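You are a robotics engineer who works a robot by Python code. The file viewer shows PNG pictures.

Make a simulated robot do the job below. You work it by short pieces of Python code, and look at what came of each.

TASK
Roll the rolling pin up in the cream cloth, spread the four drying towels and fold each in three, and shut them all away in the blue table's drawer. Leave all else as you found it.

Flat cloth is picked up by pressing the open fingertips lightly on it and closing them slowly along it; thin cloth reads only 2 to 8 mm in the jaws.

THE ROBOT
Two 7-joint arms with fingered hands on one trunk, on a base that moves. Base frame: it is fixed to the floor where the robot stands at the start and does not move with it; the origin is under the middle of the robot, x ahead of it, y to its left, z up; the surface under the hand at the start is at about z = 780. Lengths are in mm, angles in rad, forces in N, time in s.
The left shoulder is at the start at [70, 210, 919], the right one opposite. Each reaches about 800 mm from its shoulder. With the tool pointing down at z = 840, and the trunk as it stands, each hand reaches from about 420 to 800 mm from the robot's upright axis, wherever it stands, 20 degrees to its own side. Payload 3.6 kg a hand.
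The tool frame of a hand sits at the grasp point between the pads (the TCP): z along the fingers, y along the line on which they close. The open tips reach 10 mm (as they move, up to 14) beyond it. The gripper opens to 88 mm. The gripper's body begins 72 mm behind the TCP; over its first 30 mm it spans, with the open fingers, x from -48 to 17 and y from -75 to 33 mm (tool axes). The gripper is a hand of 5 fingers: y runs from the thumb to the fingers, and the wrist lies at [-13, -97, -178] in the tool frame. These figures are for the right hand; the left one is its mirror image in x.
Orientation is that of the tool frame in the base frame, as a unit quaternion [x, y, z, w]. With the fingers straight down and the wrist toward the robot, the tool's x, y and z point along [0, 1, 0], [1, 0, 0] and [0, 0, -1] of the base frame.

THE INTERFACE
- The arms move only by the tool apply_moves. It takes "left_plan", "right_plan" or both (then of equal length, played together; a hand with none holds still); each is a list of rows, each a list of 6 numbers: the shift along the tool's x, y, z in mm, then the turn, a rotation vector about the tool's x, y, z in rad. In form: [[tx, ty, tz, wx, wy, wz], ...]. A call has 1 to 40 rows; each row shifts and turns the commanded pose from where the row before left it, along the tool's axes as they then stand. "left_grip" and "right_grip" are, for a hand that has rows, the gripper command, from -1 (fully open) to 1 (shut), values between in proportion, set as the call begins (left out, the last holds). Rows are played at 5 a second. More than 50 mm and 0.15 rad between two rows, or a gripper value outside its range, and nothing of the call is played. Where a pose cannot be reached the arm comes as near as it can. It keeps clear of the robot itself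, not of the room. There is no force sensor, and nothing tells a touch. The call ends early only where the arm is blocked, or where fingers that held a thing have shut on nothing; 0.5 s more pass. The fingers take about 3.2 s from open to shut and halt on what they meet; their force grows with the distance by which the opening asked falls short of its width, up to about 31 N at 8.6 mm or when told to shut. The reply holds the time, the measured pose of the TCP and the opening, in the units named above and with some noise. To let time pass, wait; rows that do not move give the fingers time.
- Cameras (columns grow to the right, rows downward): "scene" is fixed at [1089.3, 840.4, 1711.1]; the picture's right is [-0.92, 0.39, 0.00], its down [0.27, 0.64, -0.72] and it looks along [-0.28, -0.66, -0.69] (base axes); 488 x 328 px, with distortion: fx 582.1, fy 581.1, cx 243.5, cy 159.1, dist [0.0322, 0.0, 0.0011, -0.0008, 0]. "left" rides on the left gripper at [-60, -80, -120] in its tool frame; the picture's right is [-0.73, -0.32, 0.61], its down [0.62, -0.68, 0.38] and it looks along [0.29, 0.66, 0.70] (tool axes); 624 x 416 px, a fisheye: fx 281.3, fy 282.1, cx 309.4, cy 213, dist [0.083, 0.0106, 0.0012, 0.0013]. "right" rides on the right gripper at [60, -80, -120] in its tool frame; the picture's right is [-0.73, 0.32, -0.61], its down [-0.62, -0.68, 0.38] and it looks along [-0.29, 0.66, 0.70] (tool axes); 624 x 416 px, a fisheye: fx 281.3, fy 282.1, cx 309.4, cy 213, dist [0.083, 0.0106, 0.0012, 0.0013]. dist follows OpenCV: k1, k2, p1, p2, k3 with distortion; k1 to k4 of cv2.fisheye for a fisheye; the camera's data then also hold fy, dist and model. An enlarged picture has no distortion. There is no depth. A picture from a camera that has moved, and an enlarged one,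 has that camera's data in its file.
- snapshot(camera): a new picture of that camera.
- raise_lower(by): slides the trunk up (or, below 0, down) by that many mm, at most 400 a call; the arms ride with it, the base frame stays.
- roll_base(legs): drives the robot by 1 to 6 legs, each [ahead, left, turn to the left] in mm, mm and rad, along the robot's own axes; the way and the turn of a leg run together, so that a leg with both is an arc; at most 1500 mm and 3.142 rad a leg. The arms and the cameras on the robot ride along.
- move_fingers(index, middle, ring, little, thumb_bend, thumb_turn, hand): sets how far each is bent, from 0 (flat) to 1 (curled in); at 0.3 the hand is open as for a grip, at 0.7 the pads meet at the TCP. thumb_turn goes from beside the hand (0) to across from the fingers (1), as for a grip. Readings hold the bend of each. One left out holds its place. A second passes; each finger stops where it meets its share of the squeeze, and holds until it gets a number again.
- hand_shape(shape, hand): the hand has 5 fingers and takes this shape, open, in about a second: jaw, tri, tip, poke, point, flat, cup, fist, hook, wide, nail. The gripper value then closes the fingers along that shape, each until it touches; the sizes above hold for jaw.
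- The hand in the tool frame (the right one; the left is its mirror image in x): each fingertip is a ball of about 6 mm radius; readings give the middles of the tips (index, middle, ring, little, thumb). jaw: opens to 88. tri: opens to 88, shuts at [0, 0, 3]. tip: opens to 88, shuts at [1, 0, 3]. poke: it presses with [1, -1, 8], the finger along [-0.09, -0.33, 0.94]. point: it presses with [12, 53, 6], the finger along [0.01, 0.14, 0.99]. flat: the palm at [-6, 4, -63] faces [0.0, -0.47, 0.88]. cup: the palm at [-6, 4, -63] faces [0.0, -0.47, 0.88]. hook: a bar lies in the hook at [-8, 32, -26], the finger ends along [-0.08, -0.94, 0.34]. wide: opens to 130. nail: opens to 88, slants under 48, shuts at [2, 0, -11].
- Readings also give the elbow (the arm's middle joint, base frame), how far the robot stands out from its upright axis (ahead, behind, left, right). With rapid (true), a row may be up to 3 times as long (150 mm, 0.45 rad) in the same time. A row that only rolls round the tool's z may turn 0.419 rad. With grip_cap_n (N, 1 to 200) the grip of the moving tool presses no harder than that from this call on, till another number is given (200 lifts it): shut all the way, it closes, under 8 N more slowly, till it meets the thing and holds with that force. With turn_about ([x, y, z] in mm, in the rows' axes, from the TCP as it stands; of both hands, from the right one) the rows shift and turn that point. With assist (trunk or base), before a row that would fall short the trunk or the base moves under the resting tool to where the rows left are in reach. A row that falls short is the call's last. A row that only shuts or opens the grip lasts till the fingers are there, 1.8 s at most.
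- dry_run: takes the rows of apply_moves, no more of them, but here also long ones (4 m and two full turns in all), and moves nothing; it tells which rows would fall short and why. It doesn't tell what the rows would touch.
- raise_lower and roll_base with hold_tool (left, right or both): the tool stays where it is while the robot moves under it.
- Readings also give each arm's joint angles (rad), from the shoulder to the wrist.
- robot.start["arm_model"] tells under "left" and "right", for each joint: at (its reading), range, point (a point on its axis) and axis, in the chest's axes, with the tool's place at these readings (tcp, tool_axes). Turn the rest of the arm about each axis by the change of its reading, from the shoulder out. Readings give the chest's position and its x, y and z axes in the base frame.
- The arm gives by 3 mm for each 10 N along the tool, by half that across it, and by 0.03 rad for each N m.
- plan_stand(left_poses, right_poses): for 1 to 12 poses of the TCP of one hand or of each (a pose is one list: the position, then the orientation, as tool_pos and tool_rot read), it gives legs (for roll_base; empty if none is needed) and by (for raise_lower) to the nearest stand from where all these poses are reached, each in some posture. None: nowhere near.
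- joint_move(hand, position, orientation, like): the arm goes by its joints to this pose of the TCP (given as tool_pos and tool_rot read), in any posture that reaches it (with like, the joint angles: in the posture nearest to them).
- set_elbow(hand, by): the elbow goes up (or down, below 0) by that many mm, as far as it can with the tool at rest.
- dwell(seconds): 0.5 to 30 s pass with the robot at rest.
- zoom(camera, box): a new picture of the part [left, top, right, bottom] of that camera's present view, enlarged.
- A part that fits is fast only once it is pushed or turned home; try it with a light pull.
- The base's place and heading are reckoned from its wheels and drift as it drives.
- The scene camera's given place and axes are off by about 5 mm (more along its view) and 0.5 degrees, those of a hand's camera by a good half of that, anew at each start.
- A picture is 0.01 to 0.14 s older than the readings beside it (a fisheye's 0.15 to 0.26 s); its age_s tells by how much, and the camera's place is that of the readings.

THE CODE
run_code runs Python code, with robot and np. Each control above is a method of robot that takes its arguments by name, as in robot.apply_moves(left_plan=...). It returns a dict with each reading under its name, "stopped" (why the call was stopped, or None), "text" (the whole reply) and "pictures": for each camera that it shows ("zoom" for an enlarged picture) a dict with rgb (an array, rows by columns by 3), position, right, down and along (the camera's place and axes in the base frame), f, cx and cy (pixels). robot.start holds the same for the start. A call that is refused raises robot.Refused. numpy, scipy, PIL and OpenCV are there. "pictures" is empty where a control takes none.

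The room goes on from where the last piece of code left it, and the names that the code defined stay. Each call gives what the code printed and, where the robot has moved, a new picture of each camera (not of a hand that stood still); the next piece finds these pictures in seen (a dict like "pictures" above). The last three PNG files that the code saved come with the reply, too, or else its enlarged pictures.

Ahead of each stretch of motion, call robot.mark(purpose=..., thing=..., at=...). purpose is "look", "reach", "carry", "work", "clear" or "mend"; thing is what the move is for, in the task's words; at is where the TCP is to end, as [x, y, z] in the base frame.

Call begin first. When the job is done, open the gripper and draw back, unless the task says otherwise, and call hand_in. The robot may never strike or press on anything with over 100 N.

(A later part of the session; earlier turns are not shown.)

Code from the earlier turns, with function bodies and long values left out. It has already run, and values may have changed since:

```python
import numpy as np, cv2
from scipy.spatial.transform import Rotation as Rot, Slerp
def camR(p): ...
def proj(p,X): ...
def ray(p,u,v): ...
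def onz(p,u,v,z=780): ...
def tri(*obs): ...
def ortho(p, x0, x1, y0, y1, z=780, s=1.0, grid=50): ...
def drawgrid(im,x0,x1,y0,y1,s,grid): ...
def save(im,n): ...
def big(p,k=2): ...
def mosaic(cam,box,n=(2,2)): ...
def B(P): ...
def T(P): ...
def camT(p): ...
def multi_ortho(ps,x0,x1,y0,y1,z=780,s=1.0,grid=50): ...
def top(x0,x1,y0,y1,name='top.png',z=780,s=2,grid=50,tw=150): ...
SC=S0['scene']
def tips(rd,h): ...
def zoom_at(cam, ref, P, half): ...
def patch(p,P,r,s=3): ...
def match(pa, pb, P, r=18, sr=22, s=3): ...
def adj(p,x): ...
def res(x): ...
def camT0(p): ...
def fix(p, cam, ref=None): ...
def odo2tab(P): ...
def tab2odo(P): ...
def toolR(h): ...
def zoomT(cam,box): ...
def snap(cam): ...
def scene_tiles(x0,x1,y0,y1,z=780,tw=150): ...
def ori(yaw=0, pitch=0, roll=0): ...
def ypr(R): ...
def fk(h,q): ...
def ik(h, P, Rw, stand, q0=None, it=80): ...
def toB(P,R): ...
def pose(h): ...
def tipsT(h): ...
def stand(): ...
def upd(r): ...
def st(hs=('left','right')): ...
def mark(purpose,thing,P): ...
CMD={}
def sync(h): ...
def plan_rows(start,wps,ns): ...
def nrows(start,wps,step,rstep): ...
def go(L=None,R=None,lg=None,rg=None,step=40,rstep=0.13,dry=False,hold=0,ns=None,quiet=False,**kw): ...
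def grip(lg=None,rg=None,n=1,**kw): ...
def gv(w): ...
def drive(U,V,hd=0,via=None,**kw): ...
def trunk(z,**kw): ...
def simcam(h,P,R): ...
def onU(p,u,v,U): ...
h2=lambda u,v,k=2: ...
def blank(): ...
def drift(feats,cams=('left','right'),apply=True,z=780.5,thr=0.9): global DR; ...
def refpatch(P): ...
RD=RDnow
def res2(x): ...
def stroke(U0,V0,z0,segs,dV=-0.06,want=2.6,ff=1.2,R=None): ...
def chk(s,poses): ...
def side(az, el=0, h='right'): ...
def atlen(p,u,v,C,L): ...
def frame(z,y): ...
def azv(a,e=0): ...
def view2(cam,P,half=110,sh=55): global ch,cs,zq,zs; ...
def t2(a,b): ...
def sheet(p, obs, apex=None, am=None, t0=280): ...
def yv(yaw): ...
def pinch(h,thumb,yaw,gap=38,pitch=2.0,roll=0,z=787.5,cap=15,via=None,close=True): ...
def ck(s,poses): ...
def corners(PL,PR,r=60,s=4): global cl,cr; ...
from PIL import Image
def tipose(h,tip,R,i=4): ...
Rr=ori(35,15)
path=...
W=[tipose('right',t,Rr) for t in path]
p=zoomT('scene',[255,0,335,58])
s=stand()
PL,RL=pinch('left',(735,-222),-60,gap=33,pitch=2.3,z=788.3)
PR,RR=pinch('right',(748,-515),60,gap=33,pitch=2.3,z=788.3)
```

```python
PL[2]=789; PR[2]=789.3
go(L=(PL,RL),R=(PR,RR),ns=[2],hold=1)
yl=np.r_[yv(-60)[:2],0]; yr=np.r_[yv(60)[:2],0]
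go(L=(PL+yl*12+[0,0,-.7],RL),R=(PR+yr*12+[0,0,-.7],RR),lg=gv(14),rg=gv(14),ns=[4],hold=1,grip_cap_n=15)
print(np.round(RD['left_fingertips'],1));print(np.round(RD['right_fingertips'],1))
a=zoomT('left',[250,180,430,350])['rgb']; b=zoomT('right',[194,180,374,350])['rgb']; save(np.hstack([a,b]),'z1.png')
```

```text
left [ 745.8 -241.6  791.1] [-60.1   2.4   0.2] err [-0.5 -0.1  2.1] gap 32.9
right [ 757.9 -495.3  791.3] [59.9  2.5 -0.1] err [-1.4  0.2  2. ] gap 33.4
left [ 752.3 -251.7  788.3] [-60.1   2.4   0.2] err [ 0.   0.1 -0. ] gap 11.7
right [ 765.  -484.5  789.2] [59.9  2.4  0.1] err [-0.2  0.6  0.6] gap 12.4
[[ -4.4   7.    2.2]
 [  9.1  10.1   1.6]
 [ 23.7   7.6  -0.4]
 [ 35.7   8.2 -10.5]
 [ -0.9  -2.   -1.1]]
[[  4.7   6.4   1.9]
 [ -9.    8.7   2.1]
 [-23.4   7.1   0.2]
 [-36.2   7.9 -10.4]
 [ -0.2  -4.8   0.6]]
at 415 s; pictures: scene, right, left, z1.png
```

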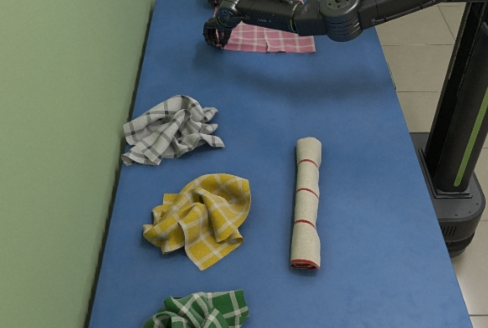

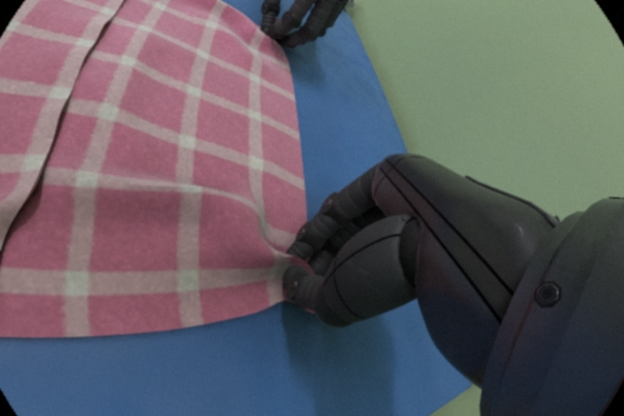

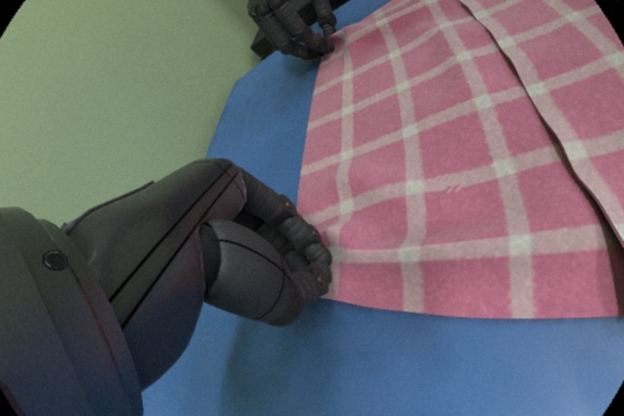

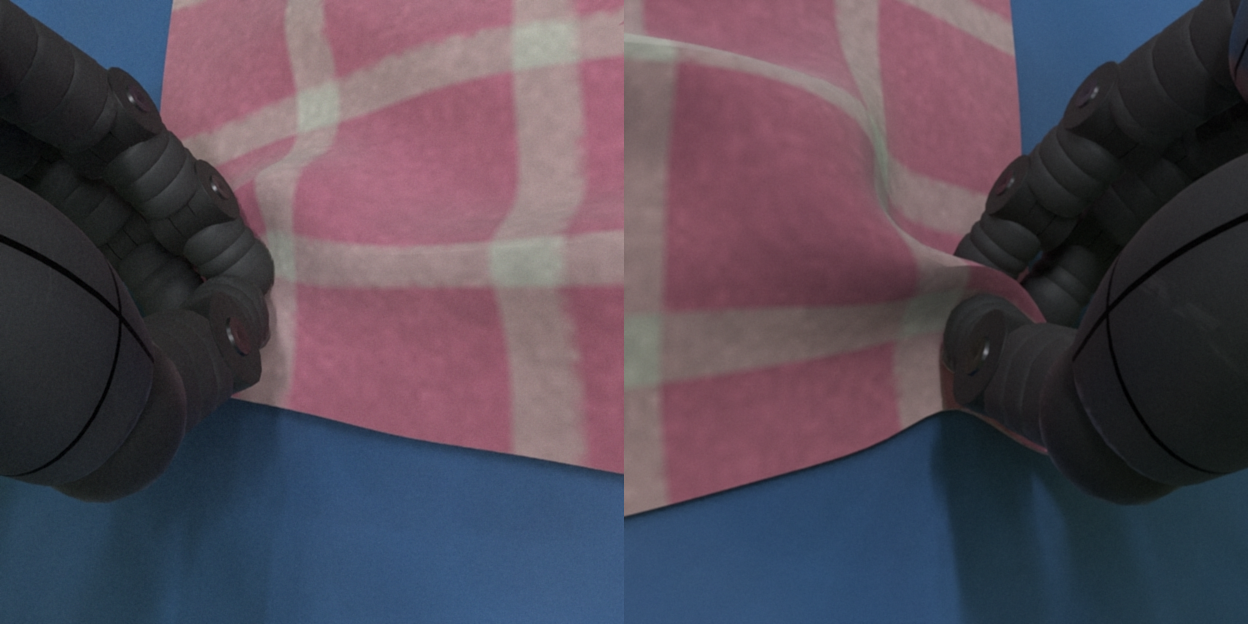

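```python
mark('mend','pink drying towel',PL+[0,0,8])
P1=CMD['left'][0]
go(L=[(P1+[0,0,8],RL),(PL+[2,-4,9],RL)],R=[CMD['right'],CMD['right']],lg=gv(40),rg=1,ns=[1,4],grip_cap_n=15)
print(np.round(RD['right_fingertips'],1)); print(tipsT('left').round(1))
corners([750,-240,790],[760,-495,790])
ref=snap('right'); save(zoom_at('right',ref,np.array([745,-240,790]),70)['rgb'],'z2.png')
```

```text
left [ 747.5 -245.4  798. ] [-60.1   2.4   0.2] err [-0.7  0.1 -0. ] gap 39.8
right [ 765.1 -484.6  790.2] [59.9  2.6  0. ] err [-0.2  0.6  1.6] gap 3.9
[[  3.5   6.    3.4]
 [ -8.7   6.1   2.6]
 [-22.6  -0.3  -0.3]
 [-36.5   1.6  -9.8]
 [  0.9  -5.8   0.8]]
[[ 755.6 -269.3  796. ]
 [ 768.5 -263.9  796.4]
 [ 780.9 -256.2  798.8]
 [ 791.8 -251.6  809.4]
 [ 735.  -221.9  793.3]]
at 417 s; pictures: scene, right, left, e.png, z2.png
```

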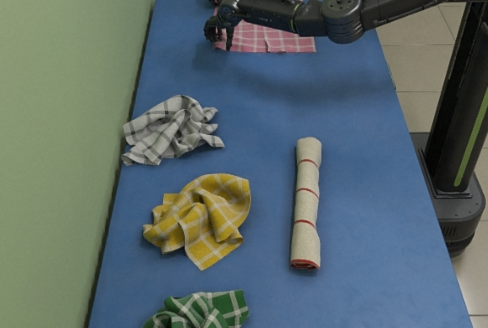

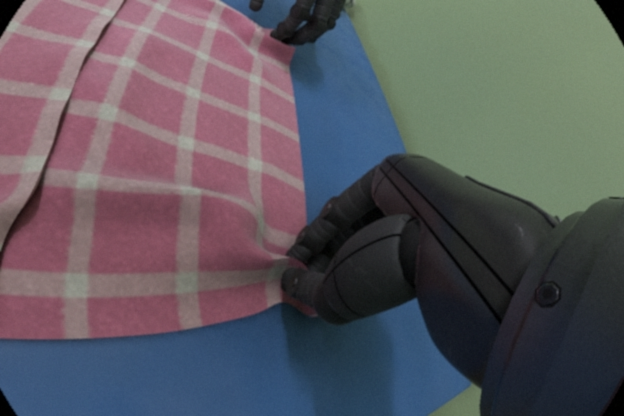

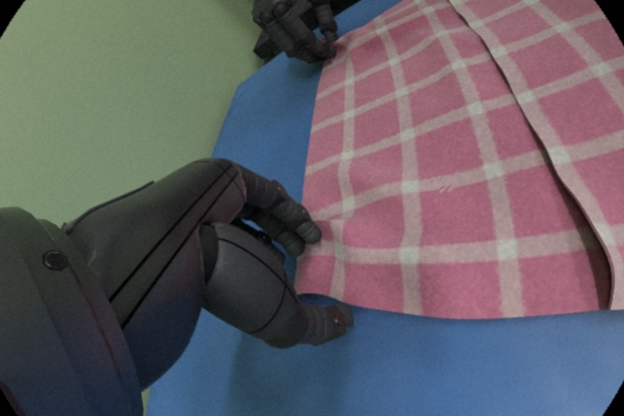

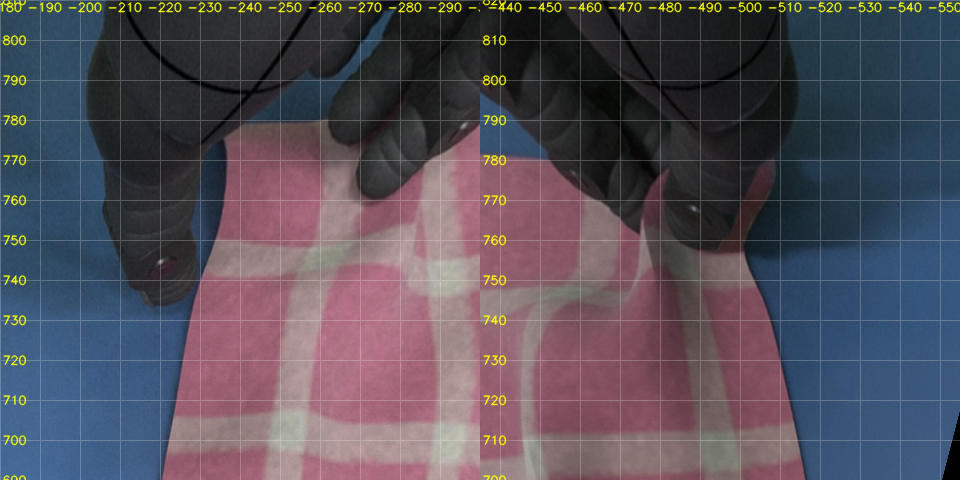

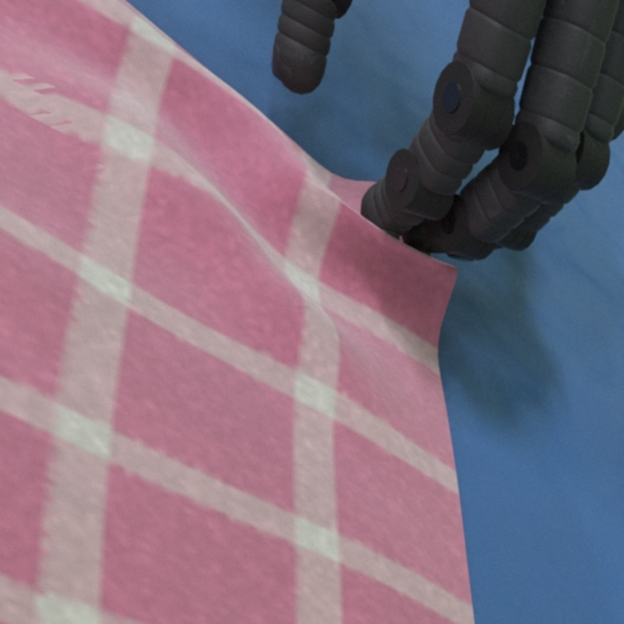

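```python
Pa,Ra=pinch('left',(752,-244),-60,gap=40,pitch=6,z=800)
Pb,Rb_=pinch('left',(752,-244),-60,gap=40,pitch=6,z=791.5)
Pc,Rc=pinch('left',(741,-222),-60,gap=40,pitch=6,z=791.5)
PL,RL=pinch('left',(741,-222),-60,gap=40,pitch=0.8,z=787.8)
go(L=[(Pa+[0,0,2],Ra),(Pb,Rb_),(Pc,Rc),(PL,RL)],ns=[2,1,3,2],hold=1)
print(np.round(RD['left_fingertips'],1)); print(tipsT('left').round(1))
corners([750,-240,790],[760,-495,790])
ref=snap('right'); save(zoom_at('right',ref,np.array([745,-240,790]),70)['rgb'],'z2.png')
```

```text
left [ 753.7 -245.9  790.7] [-60.1   0.9  -0.1] err [-0.3 -1.4  2.9] gap 39.3
[[ -4.9  24.6   3. ]
 [  8.9  26.4   2.8]
 [ 23.5  26.    0.4]
 [ 35.3  27.9 -10.1]
 [ -0.3 -24.6   3.2]]
[[ 761.8 -269.7  788.1]
 [ 774.6 -264.4  788.3]
 [ 787.1 -256.7  790.7]
 [ 798.2 -252.3  801.2]
 [ 741.2 -224.7  787.1]]
at 419 s; pictures: scene, left, e.png, z2.png
```

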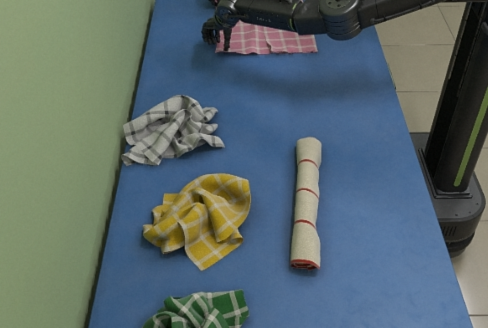

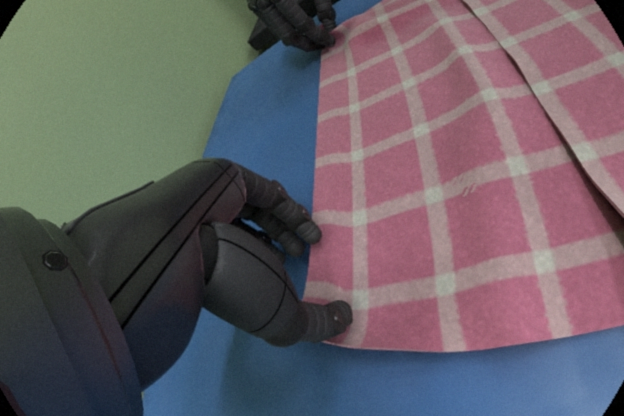

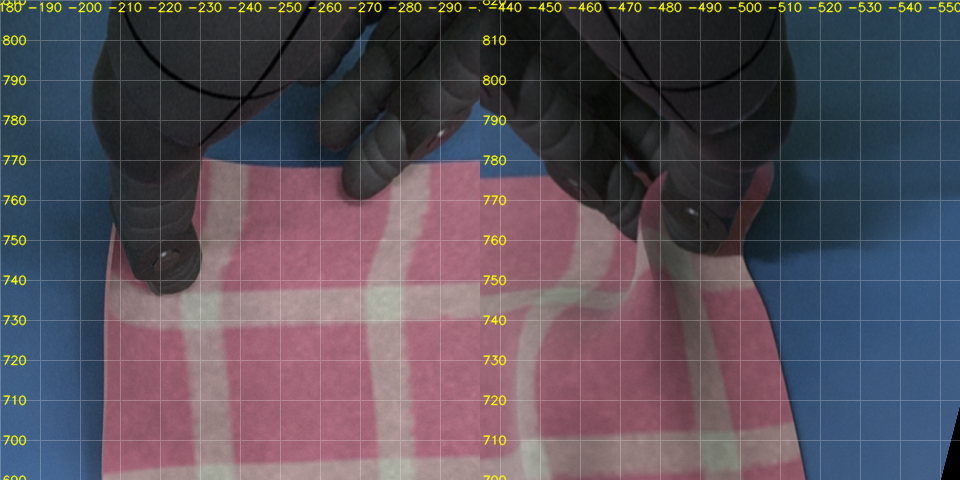

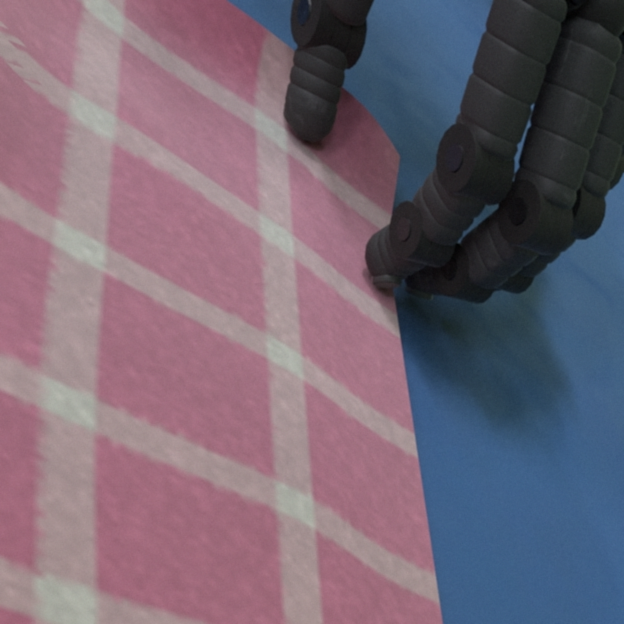

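```python
go(L=(PL+yl*14+[0,0,-1.0],ori(-60,3)),lg=gv(14),ns=[5],hold=1,grip_cap_n=15)
print(np.round(RD['left_fingertips'],1))
a=zoomT('left',[250,180,430,350])['rgb']; ref=snap('right'); b=zoom_at('right',ref,np.array([755,-250,790]),70)['rgb']; save(np.hstack([a,b]),'z1.png')
```

```text
STOPPED: stopped in row 6 (left hand): the held thing left the tool; the commanded pose is now the measured one
clock: 421.2
left_tool_pos: [593.9, -524.6, 790.6]
left_tool_rot: [0.998, 0.055, 0.001, 0.027]
left_finger_gap: 15.0
left_shape: jaw
left_bend: [0.61, 0.63, 0.63, 0.64, 0.63, 1.0]
left_fingertips: [[-6.3, 14.5, 4.1], [9.3, 13.7, 4.1], [22.8, 14.4, 0.0], [35.7, 15.1, -9.9], [0.5, -14.3, 2.4]]
left_joint angles: [1.211, 0.164, -1.349, 0.759, 1.621, -0.817, -0.661]
left_elbow: [412.0, -191.0, 1019.0]
right_tool_pos: [506.1, -734.5, 790.4]
right_tool_rot: [0.451, 0.892, 0.02, 0.01]
right_finger_gap: 3.7
right_shape: jaw
right_bend: [0.7, 0.7, 0.72, 0.71, 0.67, 1.0]
right_fingertips: [[6.1, 6.0, 2.
left [ 761.5 -256.9  790.6] [-60.1   3.1  -0.1] gap 15.0 q [ 1.21  0.16 -1.35  0.76  1.62 -0.82 -0.66]
stand [ 103.  -261.7   -0.  1120.9] t 421.2
Traceback (most recent call last):
  File "code153", line 2, in <module>
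    go(L=(PL+yl*14+[0,0,-1.0],ori(-60,3)),lg=gv(14),ns=[5],hold=1,grip_cap_n=15)
    ~~^^^^^^^^^^^^^^^^^^^^^^^^^^^^^^^^^^^^^^^^^^^^^^^^^^^^^^^^^^^^^^^^^^^^^^^^^^
RuntimeError: stopped
at 421 s; pictures: scene, left
```

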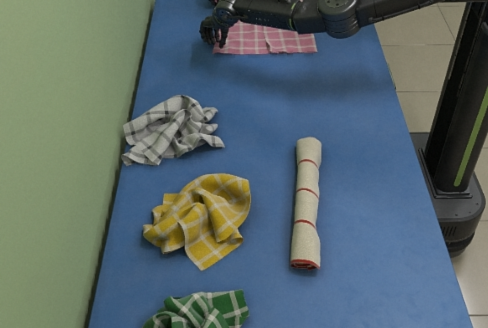

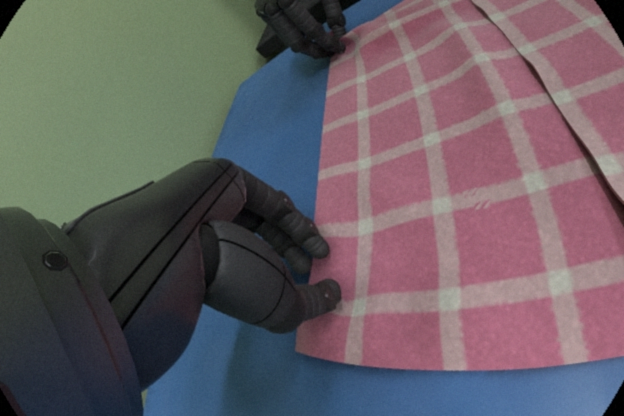

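```python
def gos(*a,**k):
    # go; if the hand reports a lost thing (table friction reads as a hold), finish the move
    try: return go(*a,**k)
    except RuntimeError:
        if 'held thing left' not in str(RD.get('stopped')): raise
        k=dict(k); 
        for s in 'LR':
            if isinstance(k.get(s),list): k[s]=k[s][-1]
        for s in ('lg','rg','ns','hold','grip_cap_n'): k.pop(s,None)
        print('(finishing)'); return go(**k)
PL,RL=pinch('left',(729,-214),-62,gap=52,pitch=2.3,z=788.3)
P1=CMD['left'][0]
go(L=[(P1+[0,0,7],RL),(PL+[0,0,9],RL)],lg=gv(52),ns=[1,6])
go(L=(PL,RL),ns=[1],hold=1)
print(tipsT('left').round(1))
corners([750,-240,790],[760,-495,790])
```

```text
left [ 743.3 -241.8  795.7] [-62.2   2.2   0. ] err [-0.7  0.5 -1.6] gap 52.2
left [ 743.1 -242.   790.9] [-62.1   1.8   0. ] err [-0.9  0.3  2.6] gap 53.4
[[ 753.1 -273.   788.6]
 [ 766.1 -265.9  788.3]
 [ 778.5 -259.5  791.5]
 [ 790.7 -254.6  802.8]
 [ 727.5 -212.5  786.4]]
at 424 s; pictures: scene, left, e.png
```

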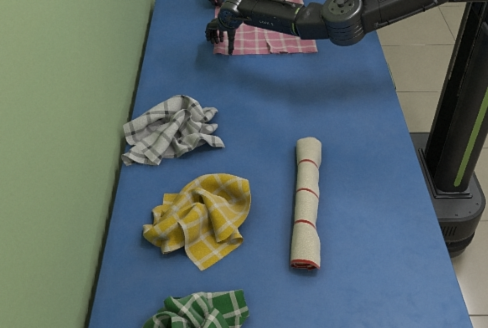

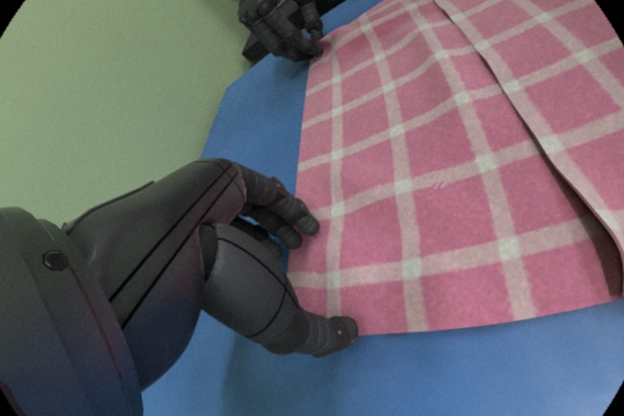

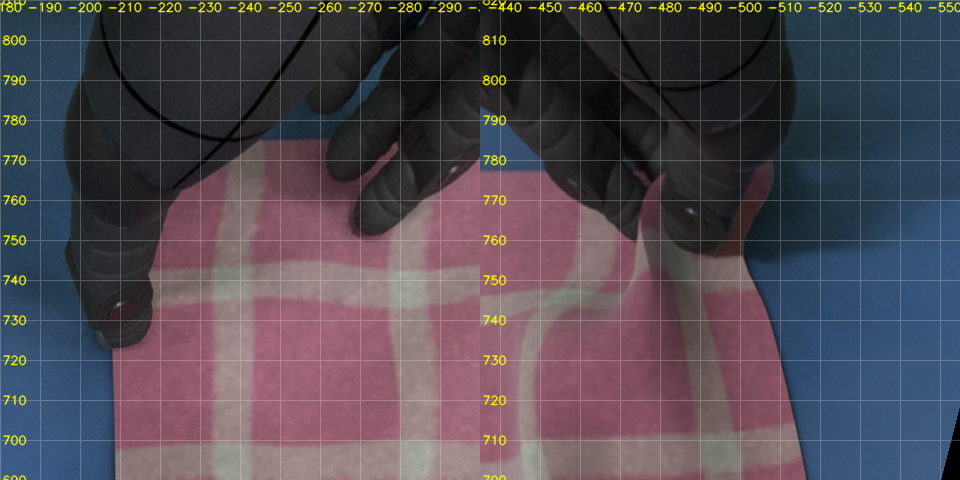

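```python
yl=np.r_[yv(-62)[:2],0]
gos(L=(PL+yl*11+[0,0,-0.3],RL),lg=gv(32),ns=[4],grip_cap_n=15)
print(np.round(RD['left_fingertips'],1)); print(tipsT('left').round(1))
a=zoomT('left',[250,180,430,350])['rgb']; ref=snap('right'); b=zoom_at('right',ref,np.array([755,-250,790]),70)['rgb']; save(np.hstack([a,b]),'z1.png')
```

```text
left [ 748.8 -251.7  788.1] [-62.1   2.4   0.3] err [-0.4  0.2  0.1] gap 19.1
[[-3.8  6.1  1. ]
 [ 9.2 13.9  1.9]
 [23.3 10.4  0.3]
 [35.5 12.  -9.9]
 [-0.8 -9.2  0.5]]
[[ 748.3 -258.9  787.3]
 [ 763.5 -259.8  786.8]
 [ 774.2 -250.   788.3]
 [ 785.5 -245.4  798.7]
 [ 743.8 -244.   787.2]]
at 426 s; pictures: scene, left, z1.png
```

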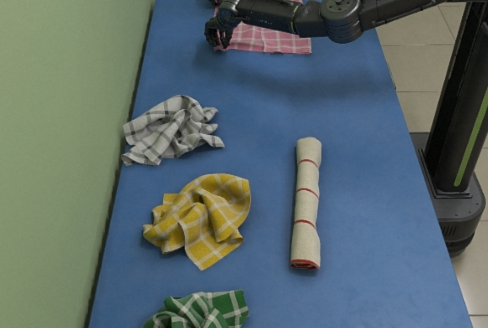

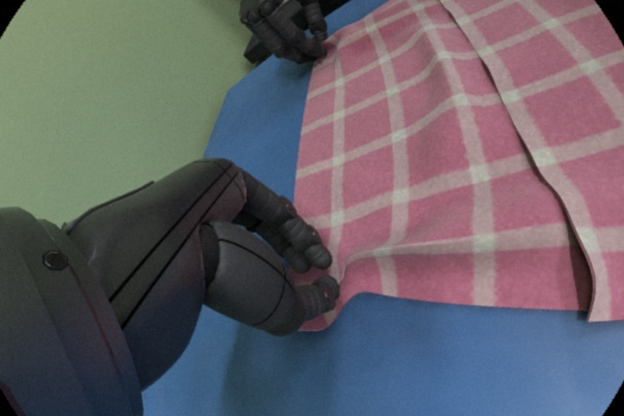

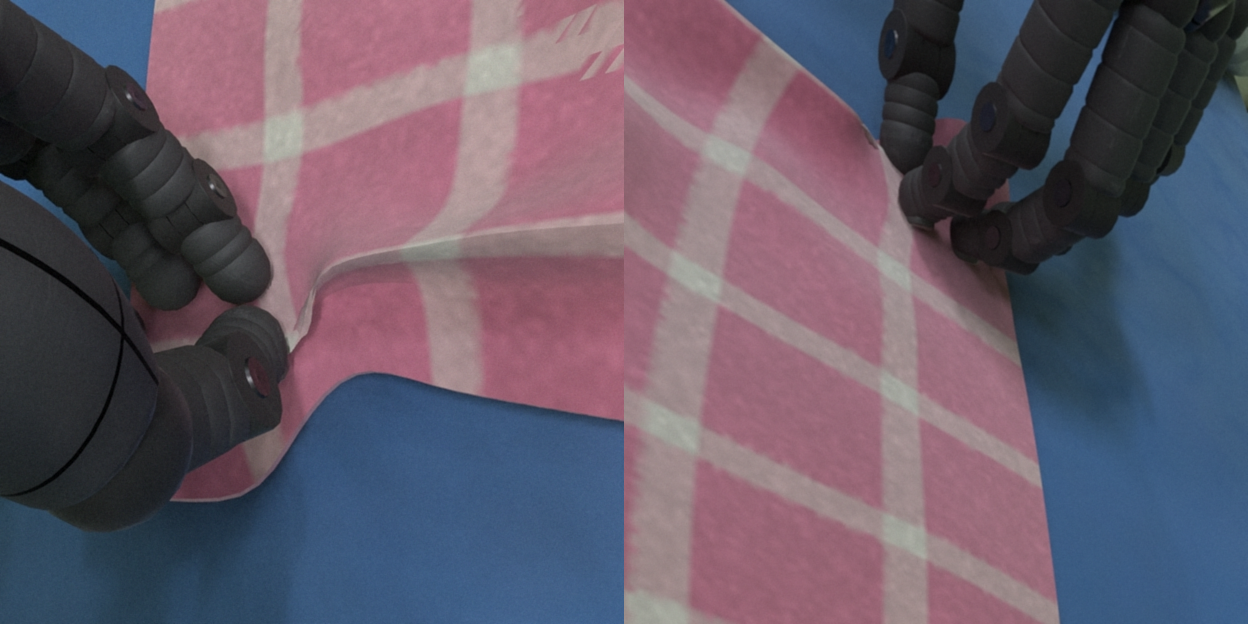

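```python
P1=CMD['left'][0]
gos(L=[(P1+[0,0,14],RL),(np.array([748,-245,812.]),ori(-65,4))],lg=gv(55),ns=[2,4],grip_cap_n=200)
print(tipsT('left').round(1))
corners([740,-240,790],[760,-495,790])
a=zoomT('left',[250,180,450,370])['rgb']; ref=snap('right'); b=zoom_at('right',ref,np.array([745,-245,790]),70)['rgb']; save(a,'z1.png'); save(b,'z2.png')
```

```text
left [ 747.1 -244.5  809.9] [-64.9   3.9   0.3] err [-0.9  0.5 -2.1] gap 55.7
[[ 756.8 -276.1  809.2]
 [ 769.8 -271.   807.6]
 [ 781.9 -265.   813. ]
 [ 793.8 -259.6  822.1]
 [ 732.6 -214.3  805.2]]
at 428 s; pictures: scene, left, e.png, z1.png, z2.png
```

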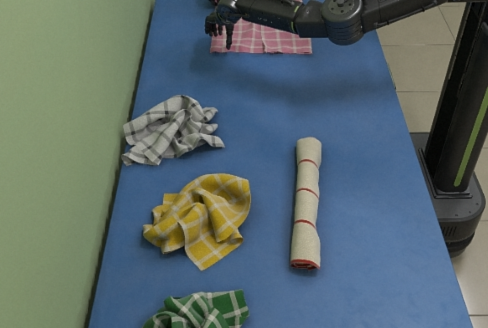

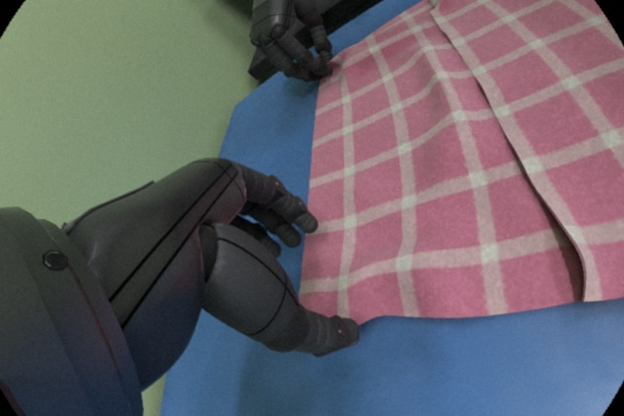

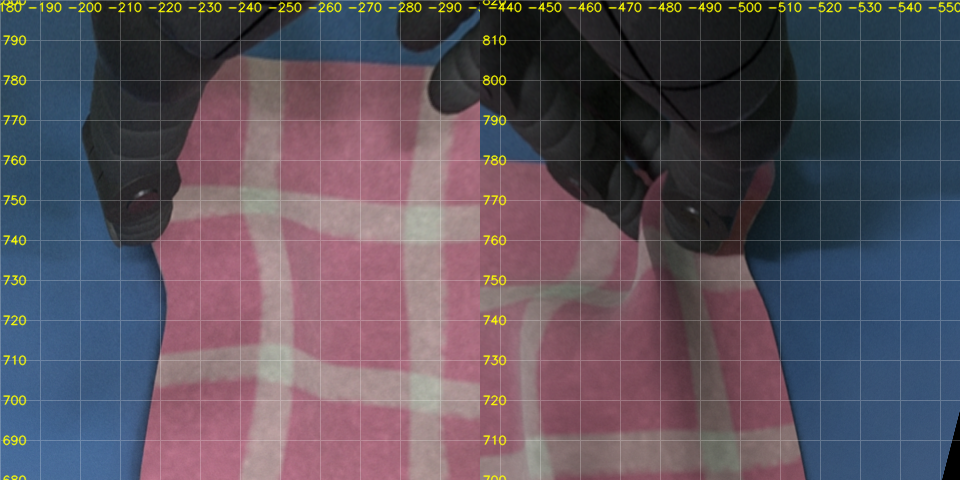

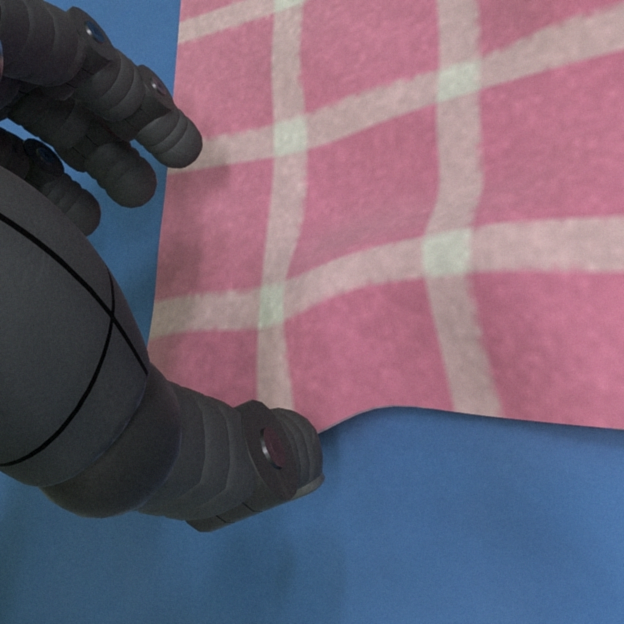

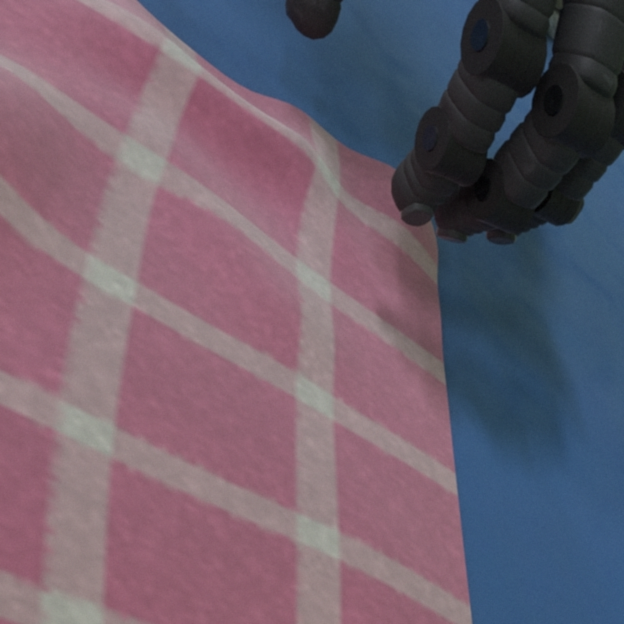

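```python
Pa,Ra=pinch('left',(764,-227),-68,gap=46,pitch=4,z=800)
Pb,Rb_=pinch('left',(764,-227),-68,gap=46,pitch=4,z=790.5)
Pc,Rc=pinch('left',(749,-221),-70,gap=46,pitch=4,z=790.5)
PL,RL=pinch('left',(749,-221),-70,gap=46,pitch=2.3,z=789)
go(L=[(Pa,Ra),(Pb,Rb_),(Pc,Rc),(PL,RL)],dry=True)
go(L=(Pa,Ra),lg=gv(46),ns=[2])
yl=np.r_[yv(-70)[:2],0]
go(L=[(Pb,Rb_),(Pc,Rc),(PL,RL),(PL+yl*12,RL)],ns=[1,2,1,2])
print(np.round(RD['left_fingertips'],1)); print(tipsT('left').round(1))
corners([750,-245,790],[760,-495,790])
a=zoomT('left',[250,180,450,370])['rgb']; ref=snap('right'); b=zoom_at('right',ref,np.array([755,-250,790]),70)['rgb']; save(a,'z1.png'); save(b,'z2.png')
```

```text
4 rows: every row is in reach
left fingertips at the last pose, as now bent (base frame): [[588.0, -547.0, 786.0], [602.0, -548.0, 785.0], [615.0, -549.0, 789.0], [628.0, -551.0, 799.0], [597.0, -481.0, 783.0]]
left [ 775.8 -253.9  797.5] [-67.9   3.9   0.1] err [ 0.9 -0.  -2.5] gap 45.3
left [ 763.8 -257.7  790.7] [-70.    1.7   0.3] err [0.8 1.8 1.7] gap 48.5
[[ -4.6  28.8   2.9]
 [  8.9  29.8   4.1]
 [ 22.7  30.1   0. ]
 [ 36.   31.1 -10. ]
 [ -0.5 -33.8   2.6]]
[[ 769.4 -286.4  788.6]
 [ 782.4 -282.8  787.5]
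 [ 795.5 -278.2  791.7]
 [ 808.1 -274.3  801.8]
 [ 751.8 -226.2  787.1]]
at 431 s; pictures: scene, left, e.png, z1.png, z2.png
```

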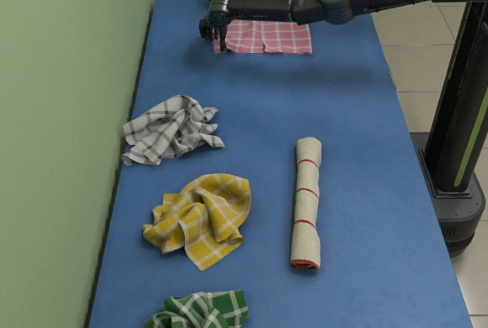

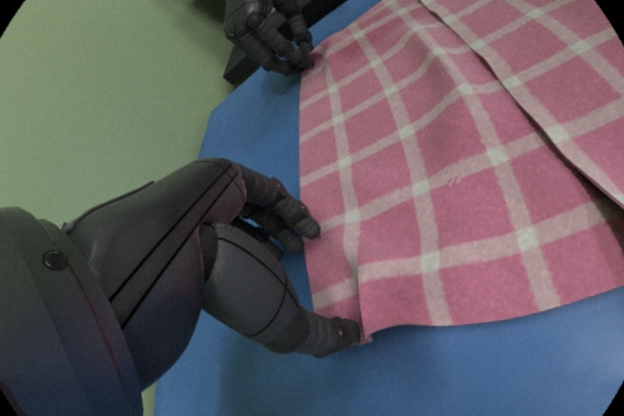

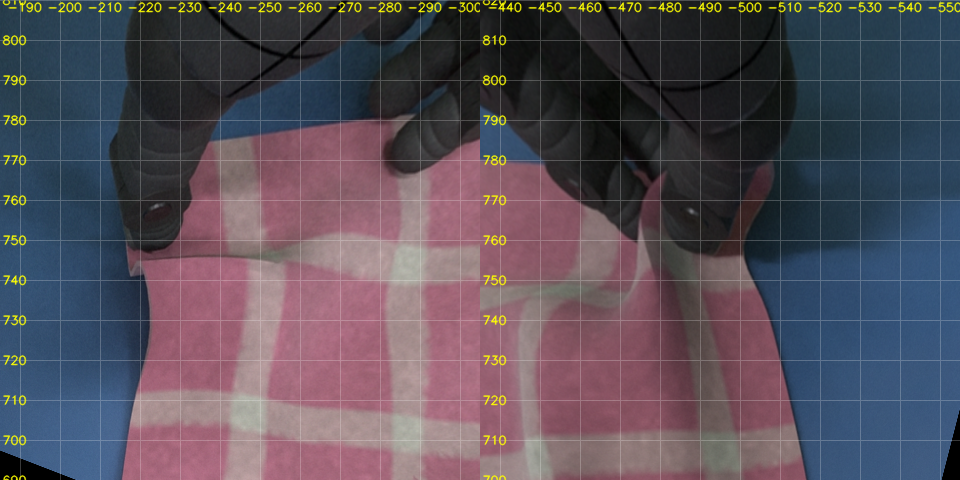

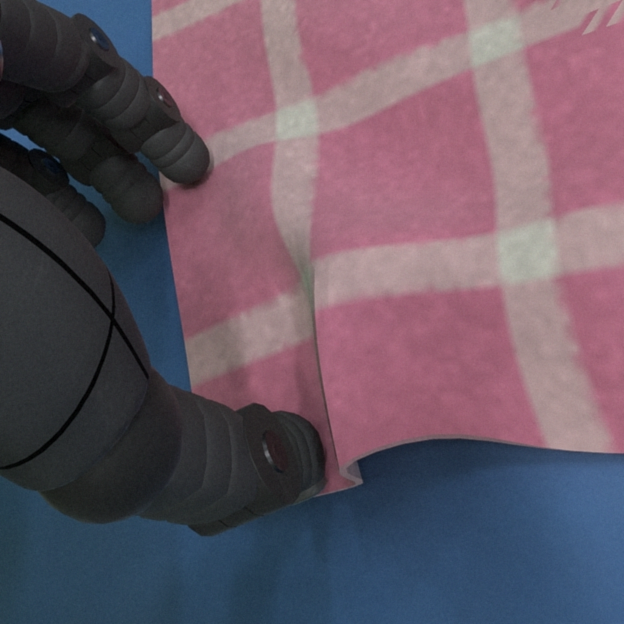

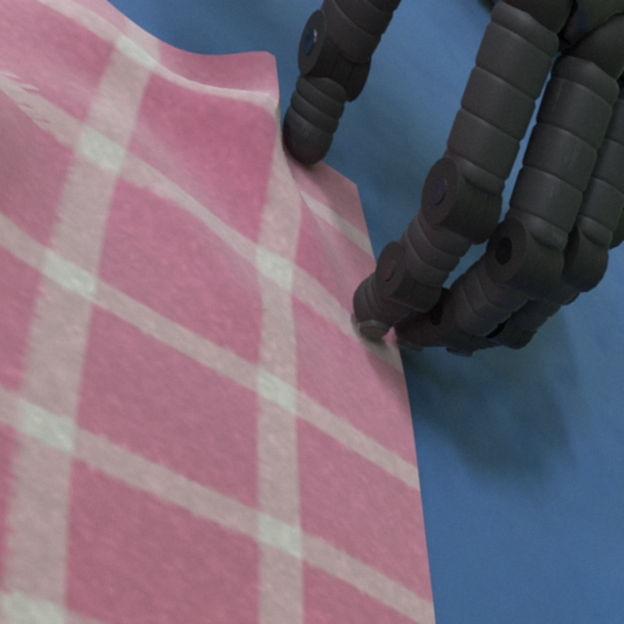

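```python
Pd,Rd=pinch('left',(761,-222),-72,gap=46,pitch=2.3,z=788.8)
go(L=(Pd,Rd),dry=True)
go(L=(Pd,Rd),ns=[2],hold=1)
print(tipsT('left').round(1))
corners([765,-245,790],[760,-495,790])
ref=snap('right'); b=zoom_at('right',ref,np.array([755,-250,790]),70)['rgb']; save(b,'z2.png')
```

```text
1 rows: left hand would fall short: row 1 (row 1: the arm is stretched; short by 6.0 mm and 0.017 rad; the last pose is in reach with the trunk moved by -50.0 mm; with assist the robot looks for a place from which the rows are in reach)
left fingertips at the last pose, as now bent (base frame): [[596.0, -549.0, 785.0], [610.0, -550.0, 784.0], [624.0, -552.0, 788.0], [637.0, -554.0, 799.0], [607.0, -486.0, 784.0]]
left [ 766.8 -254.   791. ] [-70.7   1.7   0.1] err [-3.2 -4.4  2.2] gap 43.5
[[ 772.  -282.8  789. ]
 [ 785.1 -279.3  787.8]
 [ 798.2 -274.9  791.9]
 [ 810.9 -271.2  802. ]
 [ 755.7 -228.9  787.1]]
at 432 s; pictures: scene, left, e.png, z2.png
```

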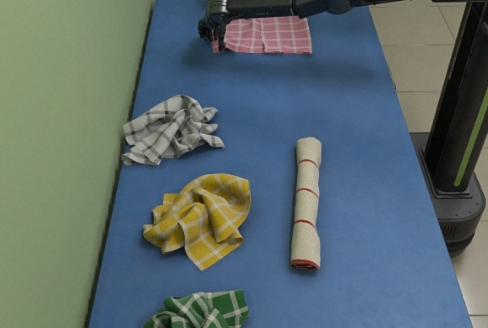

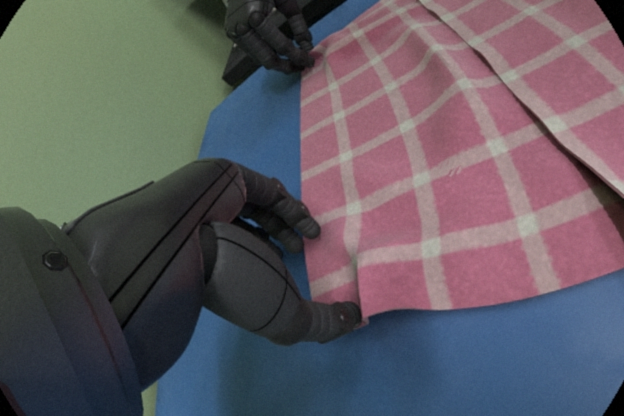

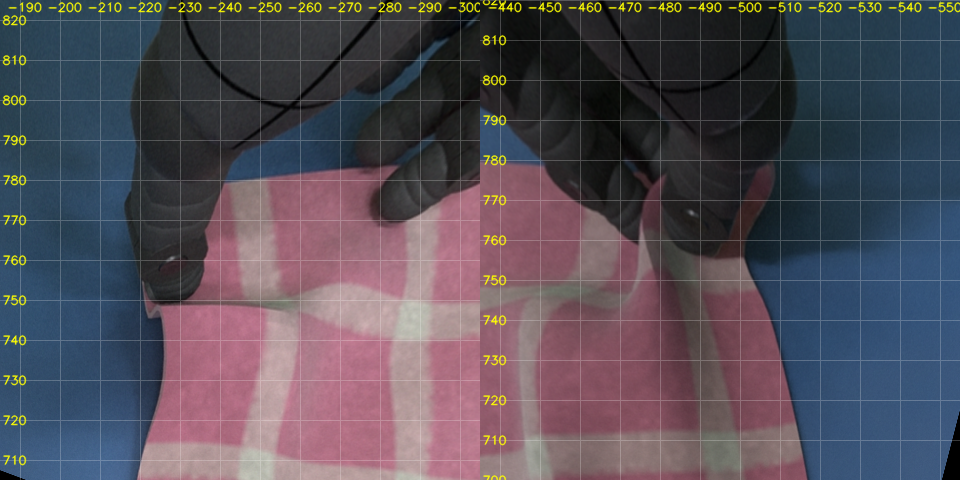

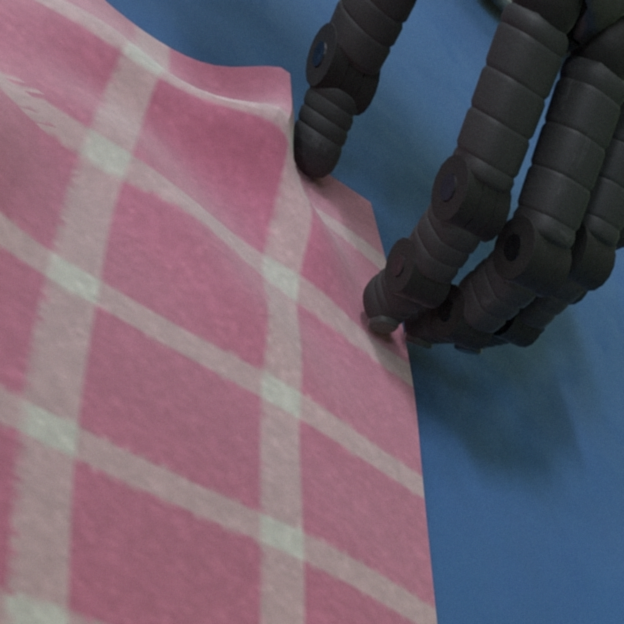

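```python
sync('left'); P1,R1=CMD['left']
go(L=[(P1+[-3,0,28],R1),(np.array([745,-238,818.]),ori(-5,0.5))],lg=gv(46),ns=[2,8])
print(tipsT('left').round(1))
corners([750,-245,790],[760,-495,790])
ref=snap('right'); b=zoom_at('right',ref,np.array([755,-250,790]),70)['rgb']; save(b,'z2.png')
b=zoom_at('scene',fix(SC,'scene'),np.array([745,-230,790]),60)['rgb']; save(b,'z3.png')
```

```text
left [ 743.  -237.1  814.2] [-5.3  0.8 -0.4] err [-2.   0.9 -3.8] gap 45.5
[[ 771.3 -244.4  811.8]
 [ 773.6 -231.1  810.5]
 [ 775.1 -217.3  814.5]
 [ 777.2 -204.1  824.4]
 [ 714.1 -234.3  810.7]]
at 434 s; pictures: scene, left, e.png, z2.png, z3.png
```

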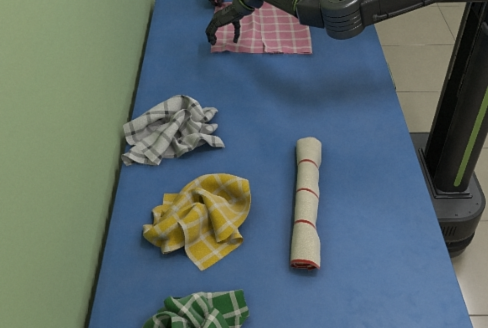

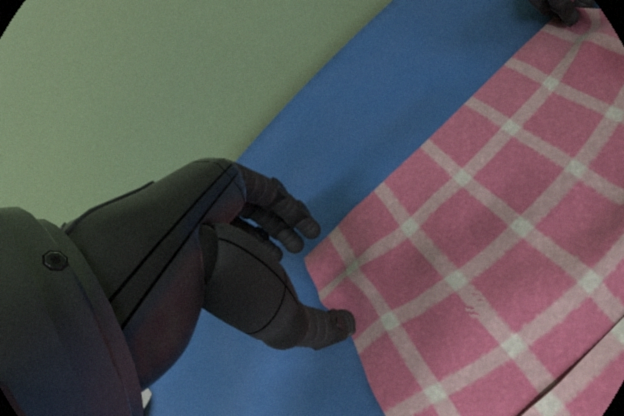

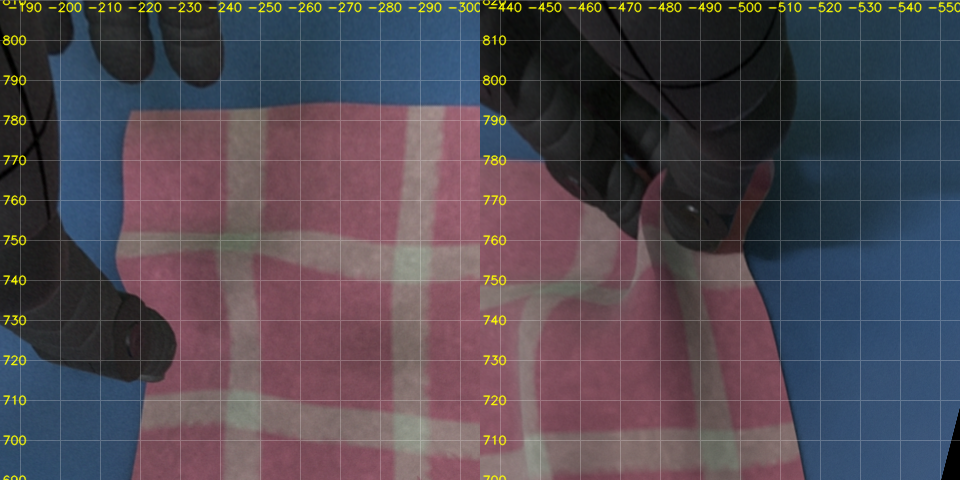

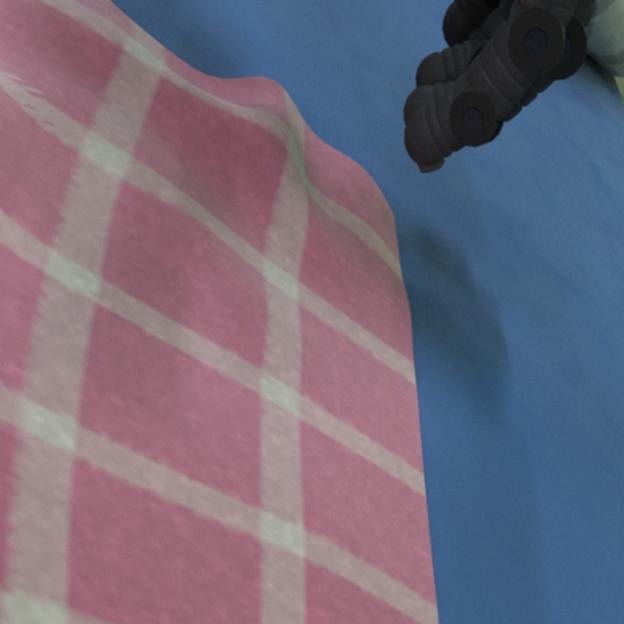

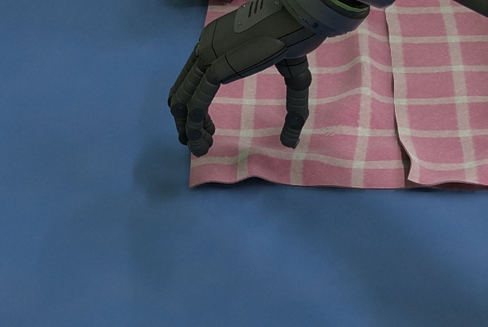

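```python
sync('left')
PL=np.array([745,-235,788.6]); RL=ori(0,-0.5)
go(L=[(PL+[0,0,6],RL),(PL,RL)],ns=[2,1],hold=1)
print(tipsT('left').round(1))
gos(L=(PL+[-16,0,-1.3],RL),lg=gv(14),ns=[6],hold=1,grip_cap_n=15)
print(np.round(RD['left_fingertips'],1)); print(tipsT('left').round(1))
a=zoomT('left',[250,180,430,350])['rgb']; save(a,'z1.png')
b=zoom_at('scene',fix(SC,'scene'),np.array([735,-230,790]),50)['rgb']; save(b,'z3.png')
```

```text
left [ 744.7 -235.   790.3] [-0.1 -0.4 -0.2] err [-0.3  0.   1.7] gap 45.8
[[ 773.5 -239.6  787.2]
 [ 773.8 -226.4  787.6]
 [ 774.9 -212.3  790. ]
 [ 775.9 -199.   800. ]
 [ 715.6 -234.8  787.4]]
left [ 729.2 -235.5  789.3] [-0.1 -0.3 -0.2] err [ 0.2 -0.5  2. ] gap 9.2
[[ -4.2   8.3   1.7]
 [  8.6   9.1   2.4]
 [ 24.6   5.8  -0.4]
 [ 35.7   6.7 -10.2]
 [  1.   -8.6   1.1]]
[[ 737.4 -239.8  787.6]
 [ 738.3 -227.   786.8]
 [ 735.  -210.9  789.6]
 [ 736.  -199.8  799.3]
 [ 720.6 -234.5  788.2]]
at 438 s; pictures: scene, left, z1.png, z3.png
```

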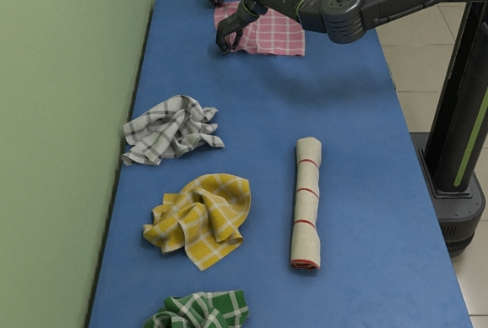

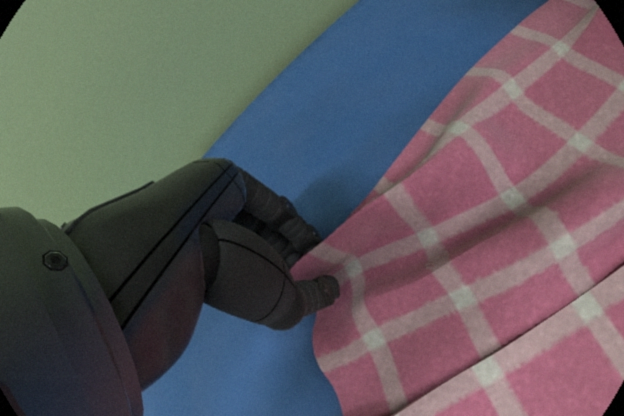

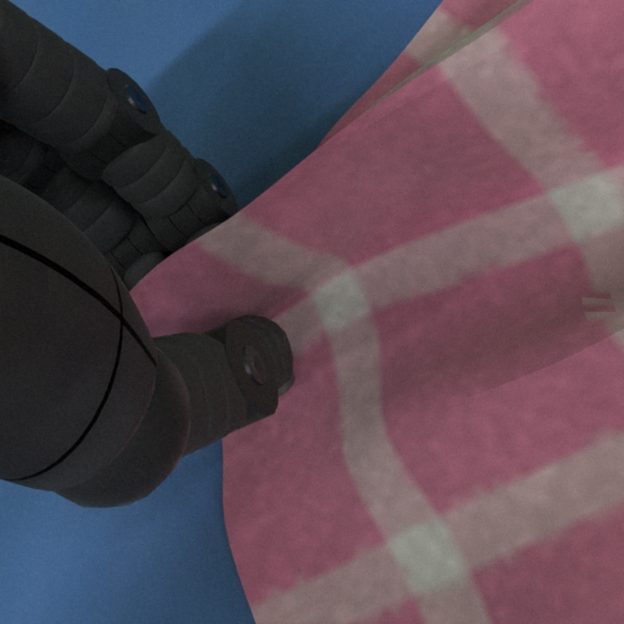

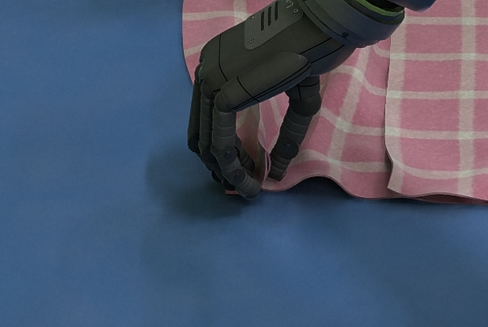

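```python
try: grip(lg=1,n=3,grip_cap_n=15)
except Exception as e: print(e)
print(np.round(RD['left_fingertips'],1))
sync('right'); RR=ori(55,2)
mark('work','pink drying towel',[715,-240,845])
gos(L=[([730,-238,815],ori(0,3)),([715,-240,845],ori(0,8))],R=[([762,-488,815],RR),([740,-490,845],ori(55,2))],ns=[2,2])
print(np.round(RD['left_fingertips'],1));print(np.round(RD['right_fingertips'],1))
top(400,850,-560,-160,'pk_top4.png',z=784,s=2,grid=50,tw=110)
p=snap('right'); save(ortho(p,450,800,-570,-180,785,2,20),'o1.png')
```

```text
gaps 6.0 3.5
[[-3.7  7.1  1.8]
 [ 8.6  5.4  1.9]
 [23.9  3.2 -0.5]
 [34.6  5.1 -9.6]
 [ 1.2 -5.1  0.6]]
left [ 714.9 -239.7  844.3] [-0.   7.7 -0.2] err [-0.1  0.3 -0.7] gap 2.8
right [ 740.6 -489.7  844.6] [55.   2.   0.2] err [ 0.6  0.3 -0.4] gap 3.5
[[-5.3  6.3  2.7]
 [ 9.1  4.4  2.6]
 [24.   1.4  0. ]
 [34.8  2.5 -9.9]
 [-0.5 -4.5  1.7]]
[[  6.1   6.    2.6]
 [ -8.7   6.1   2.6]
 [-22.6  -0.3  -0.3]
 [-36.5   1.6  -9.8]
 [  1.2  -6.5   1.3]]
at 441 s; pictures: scene, right, left, pk_top4.png, o1.png
```

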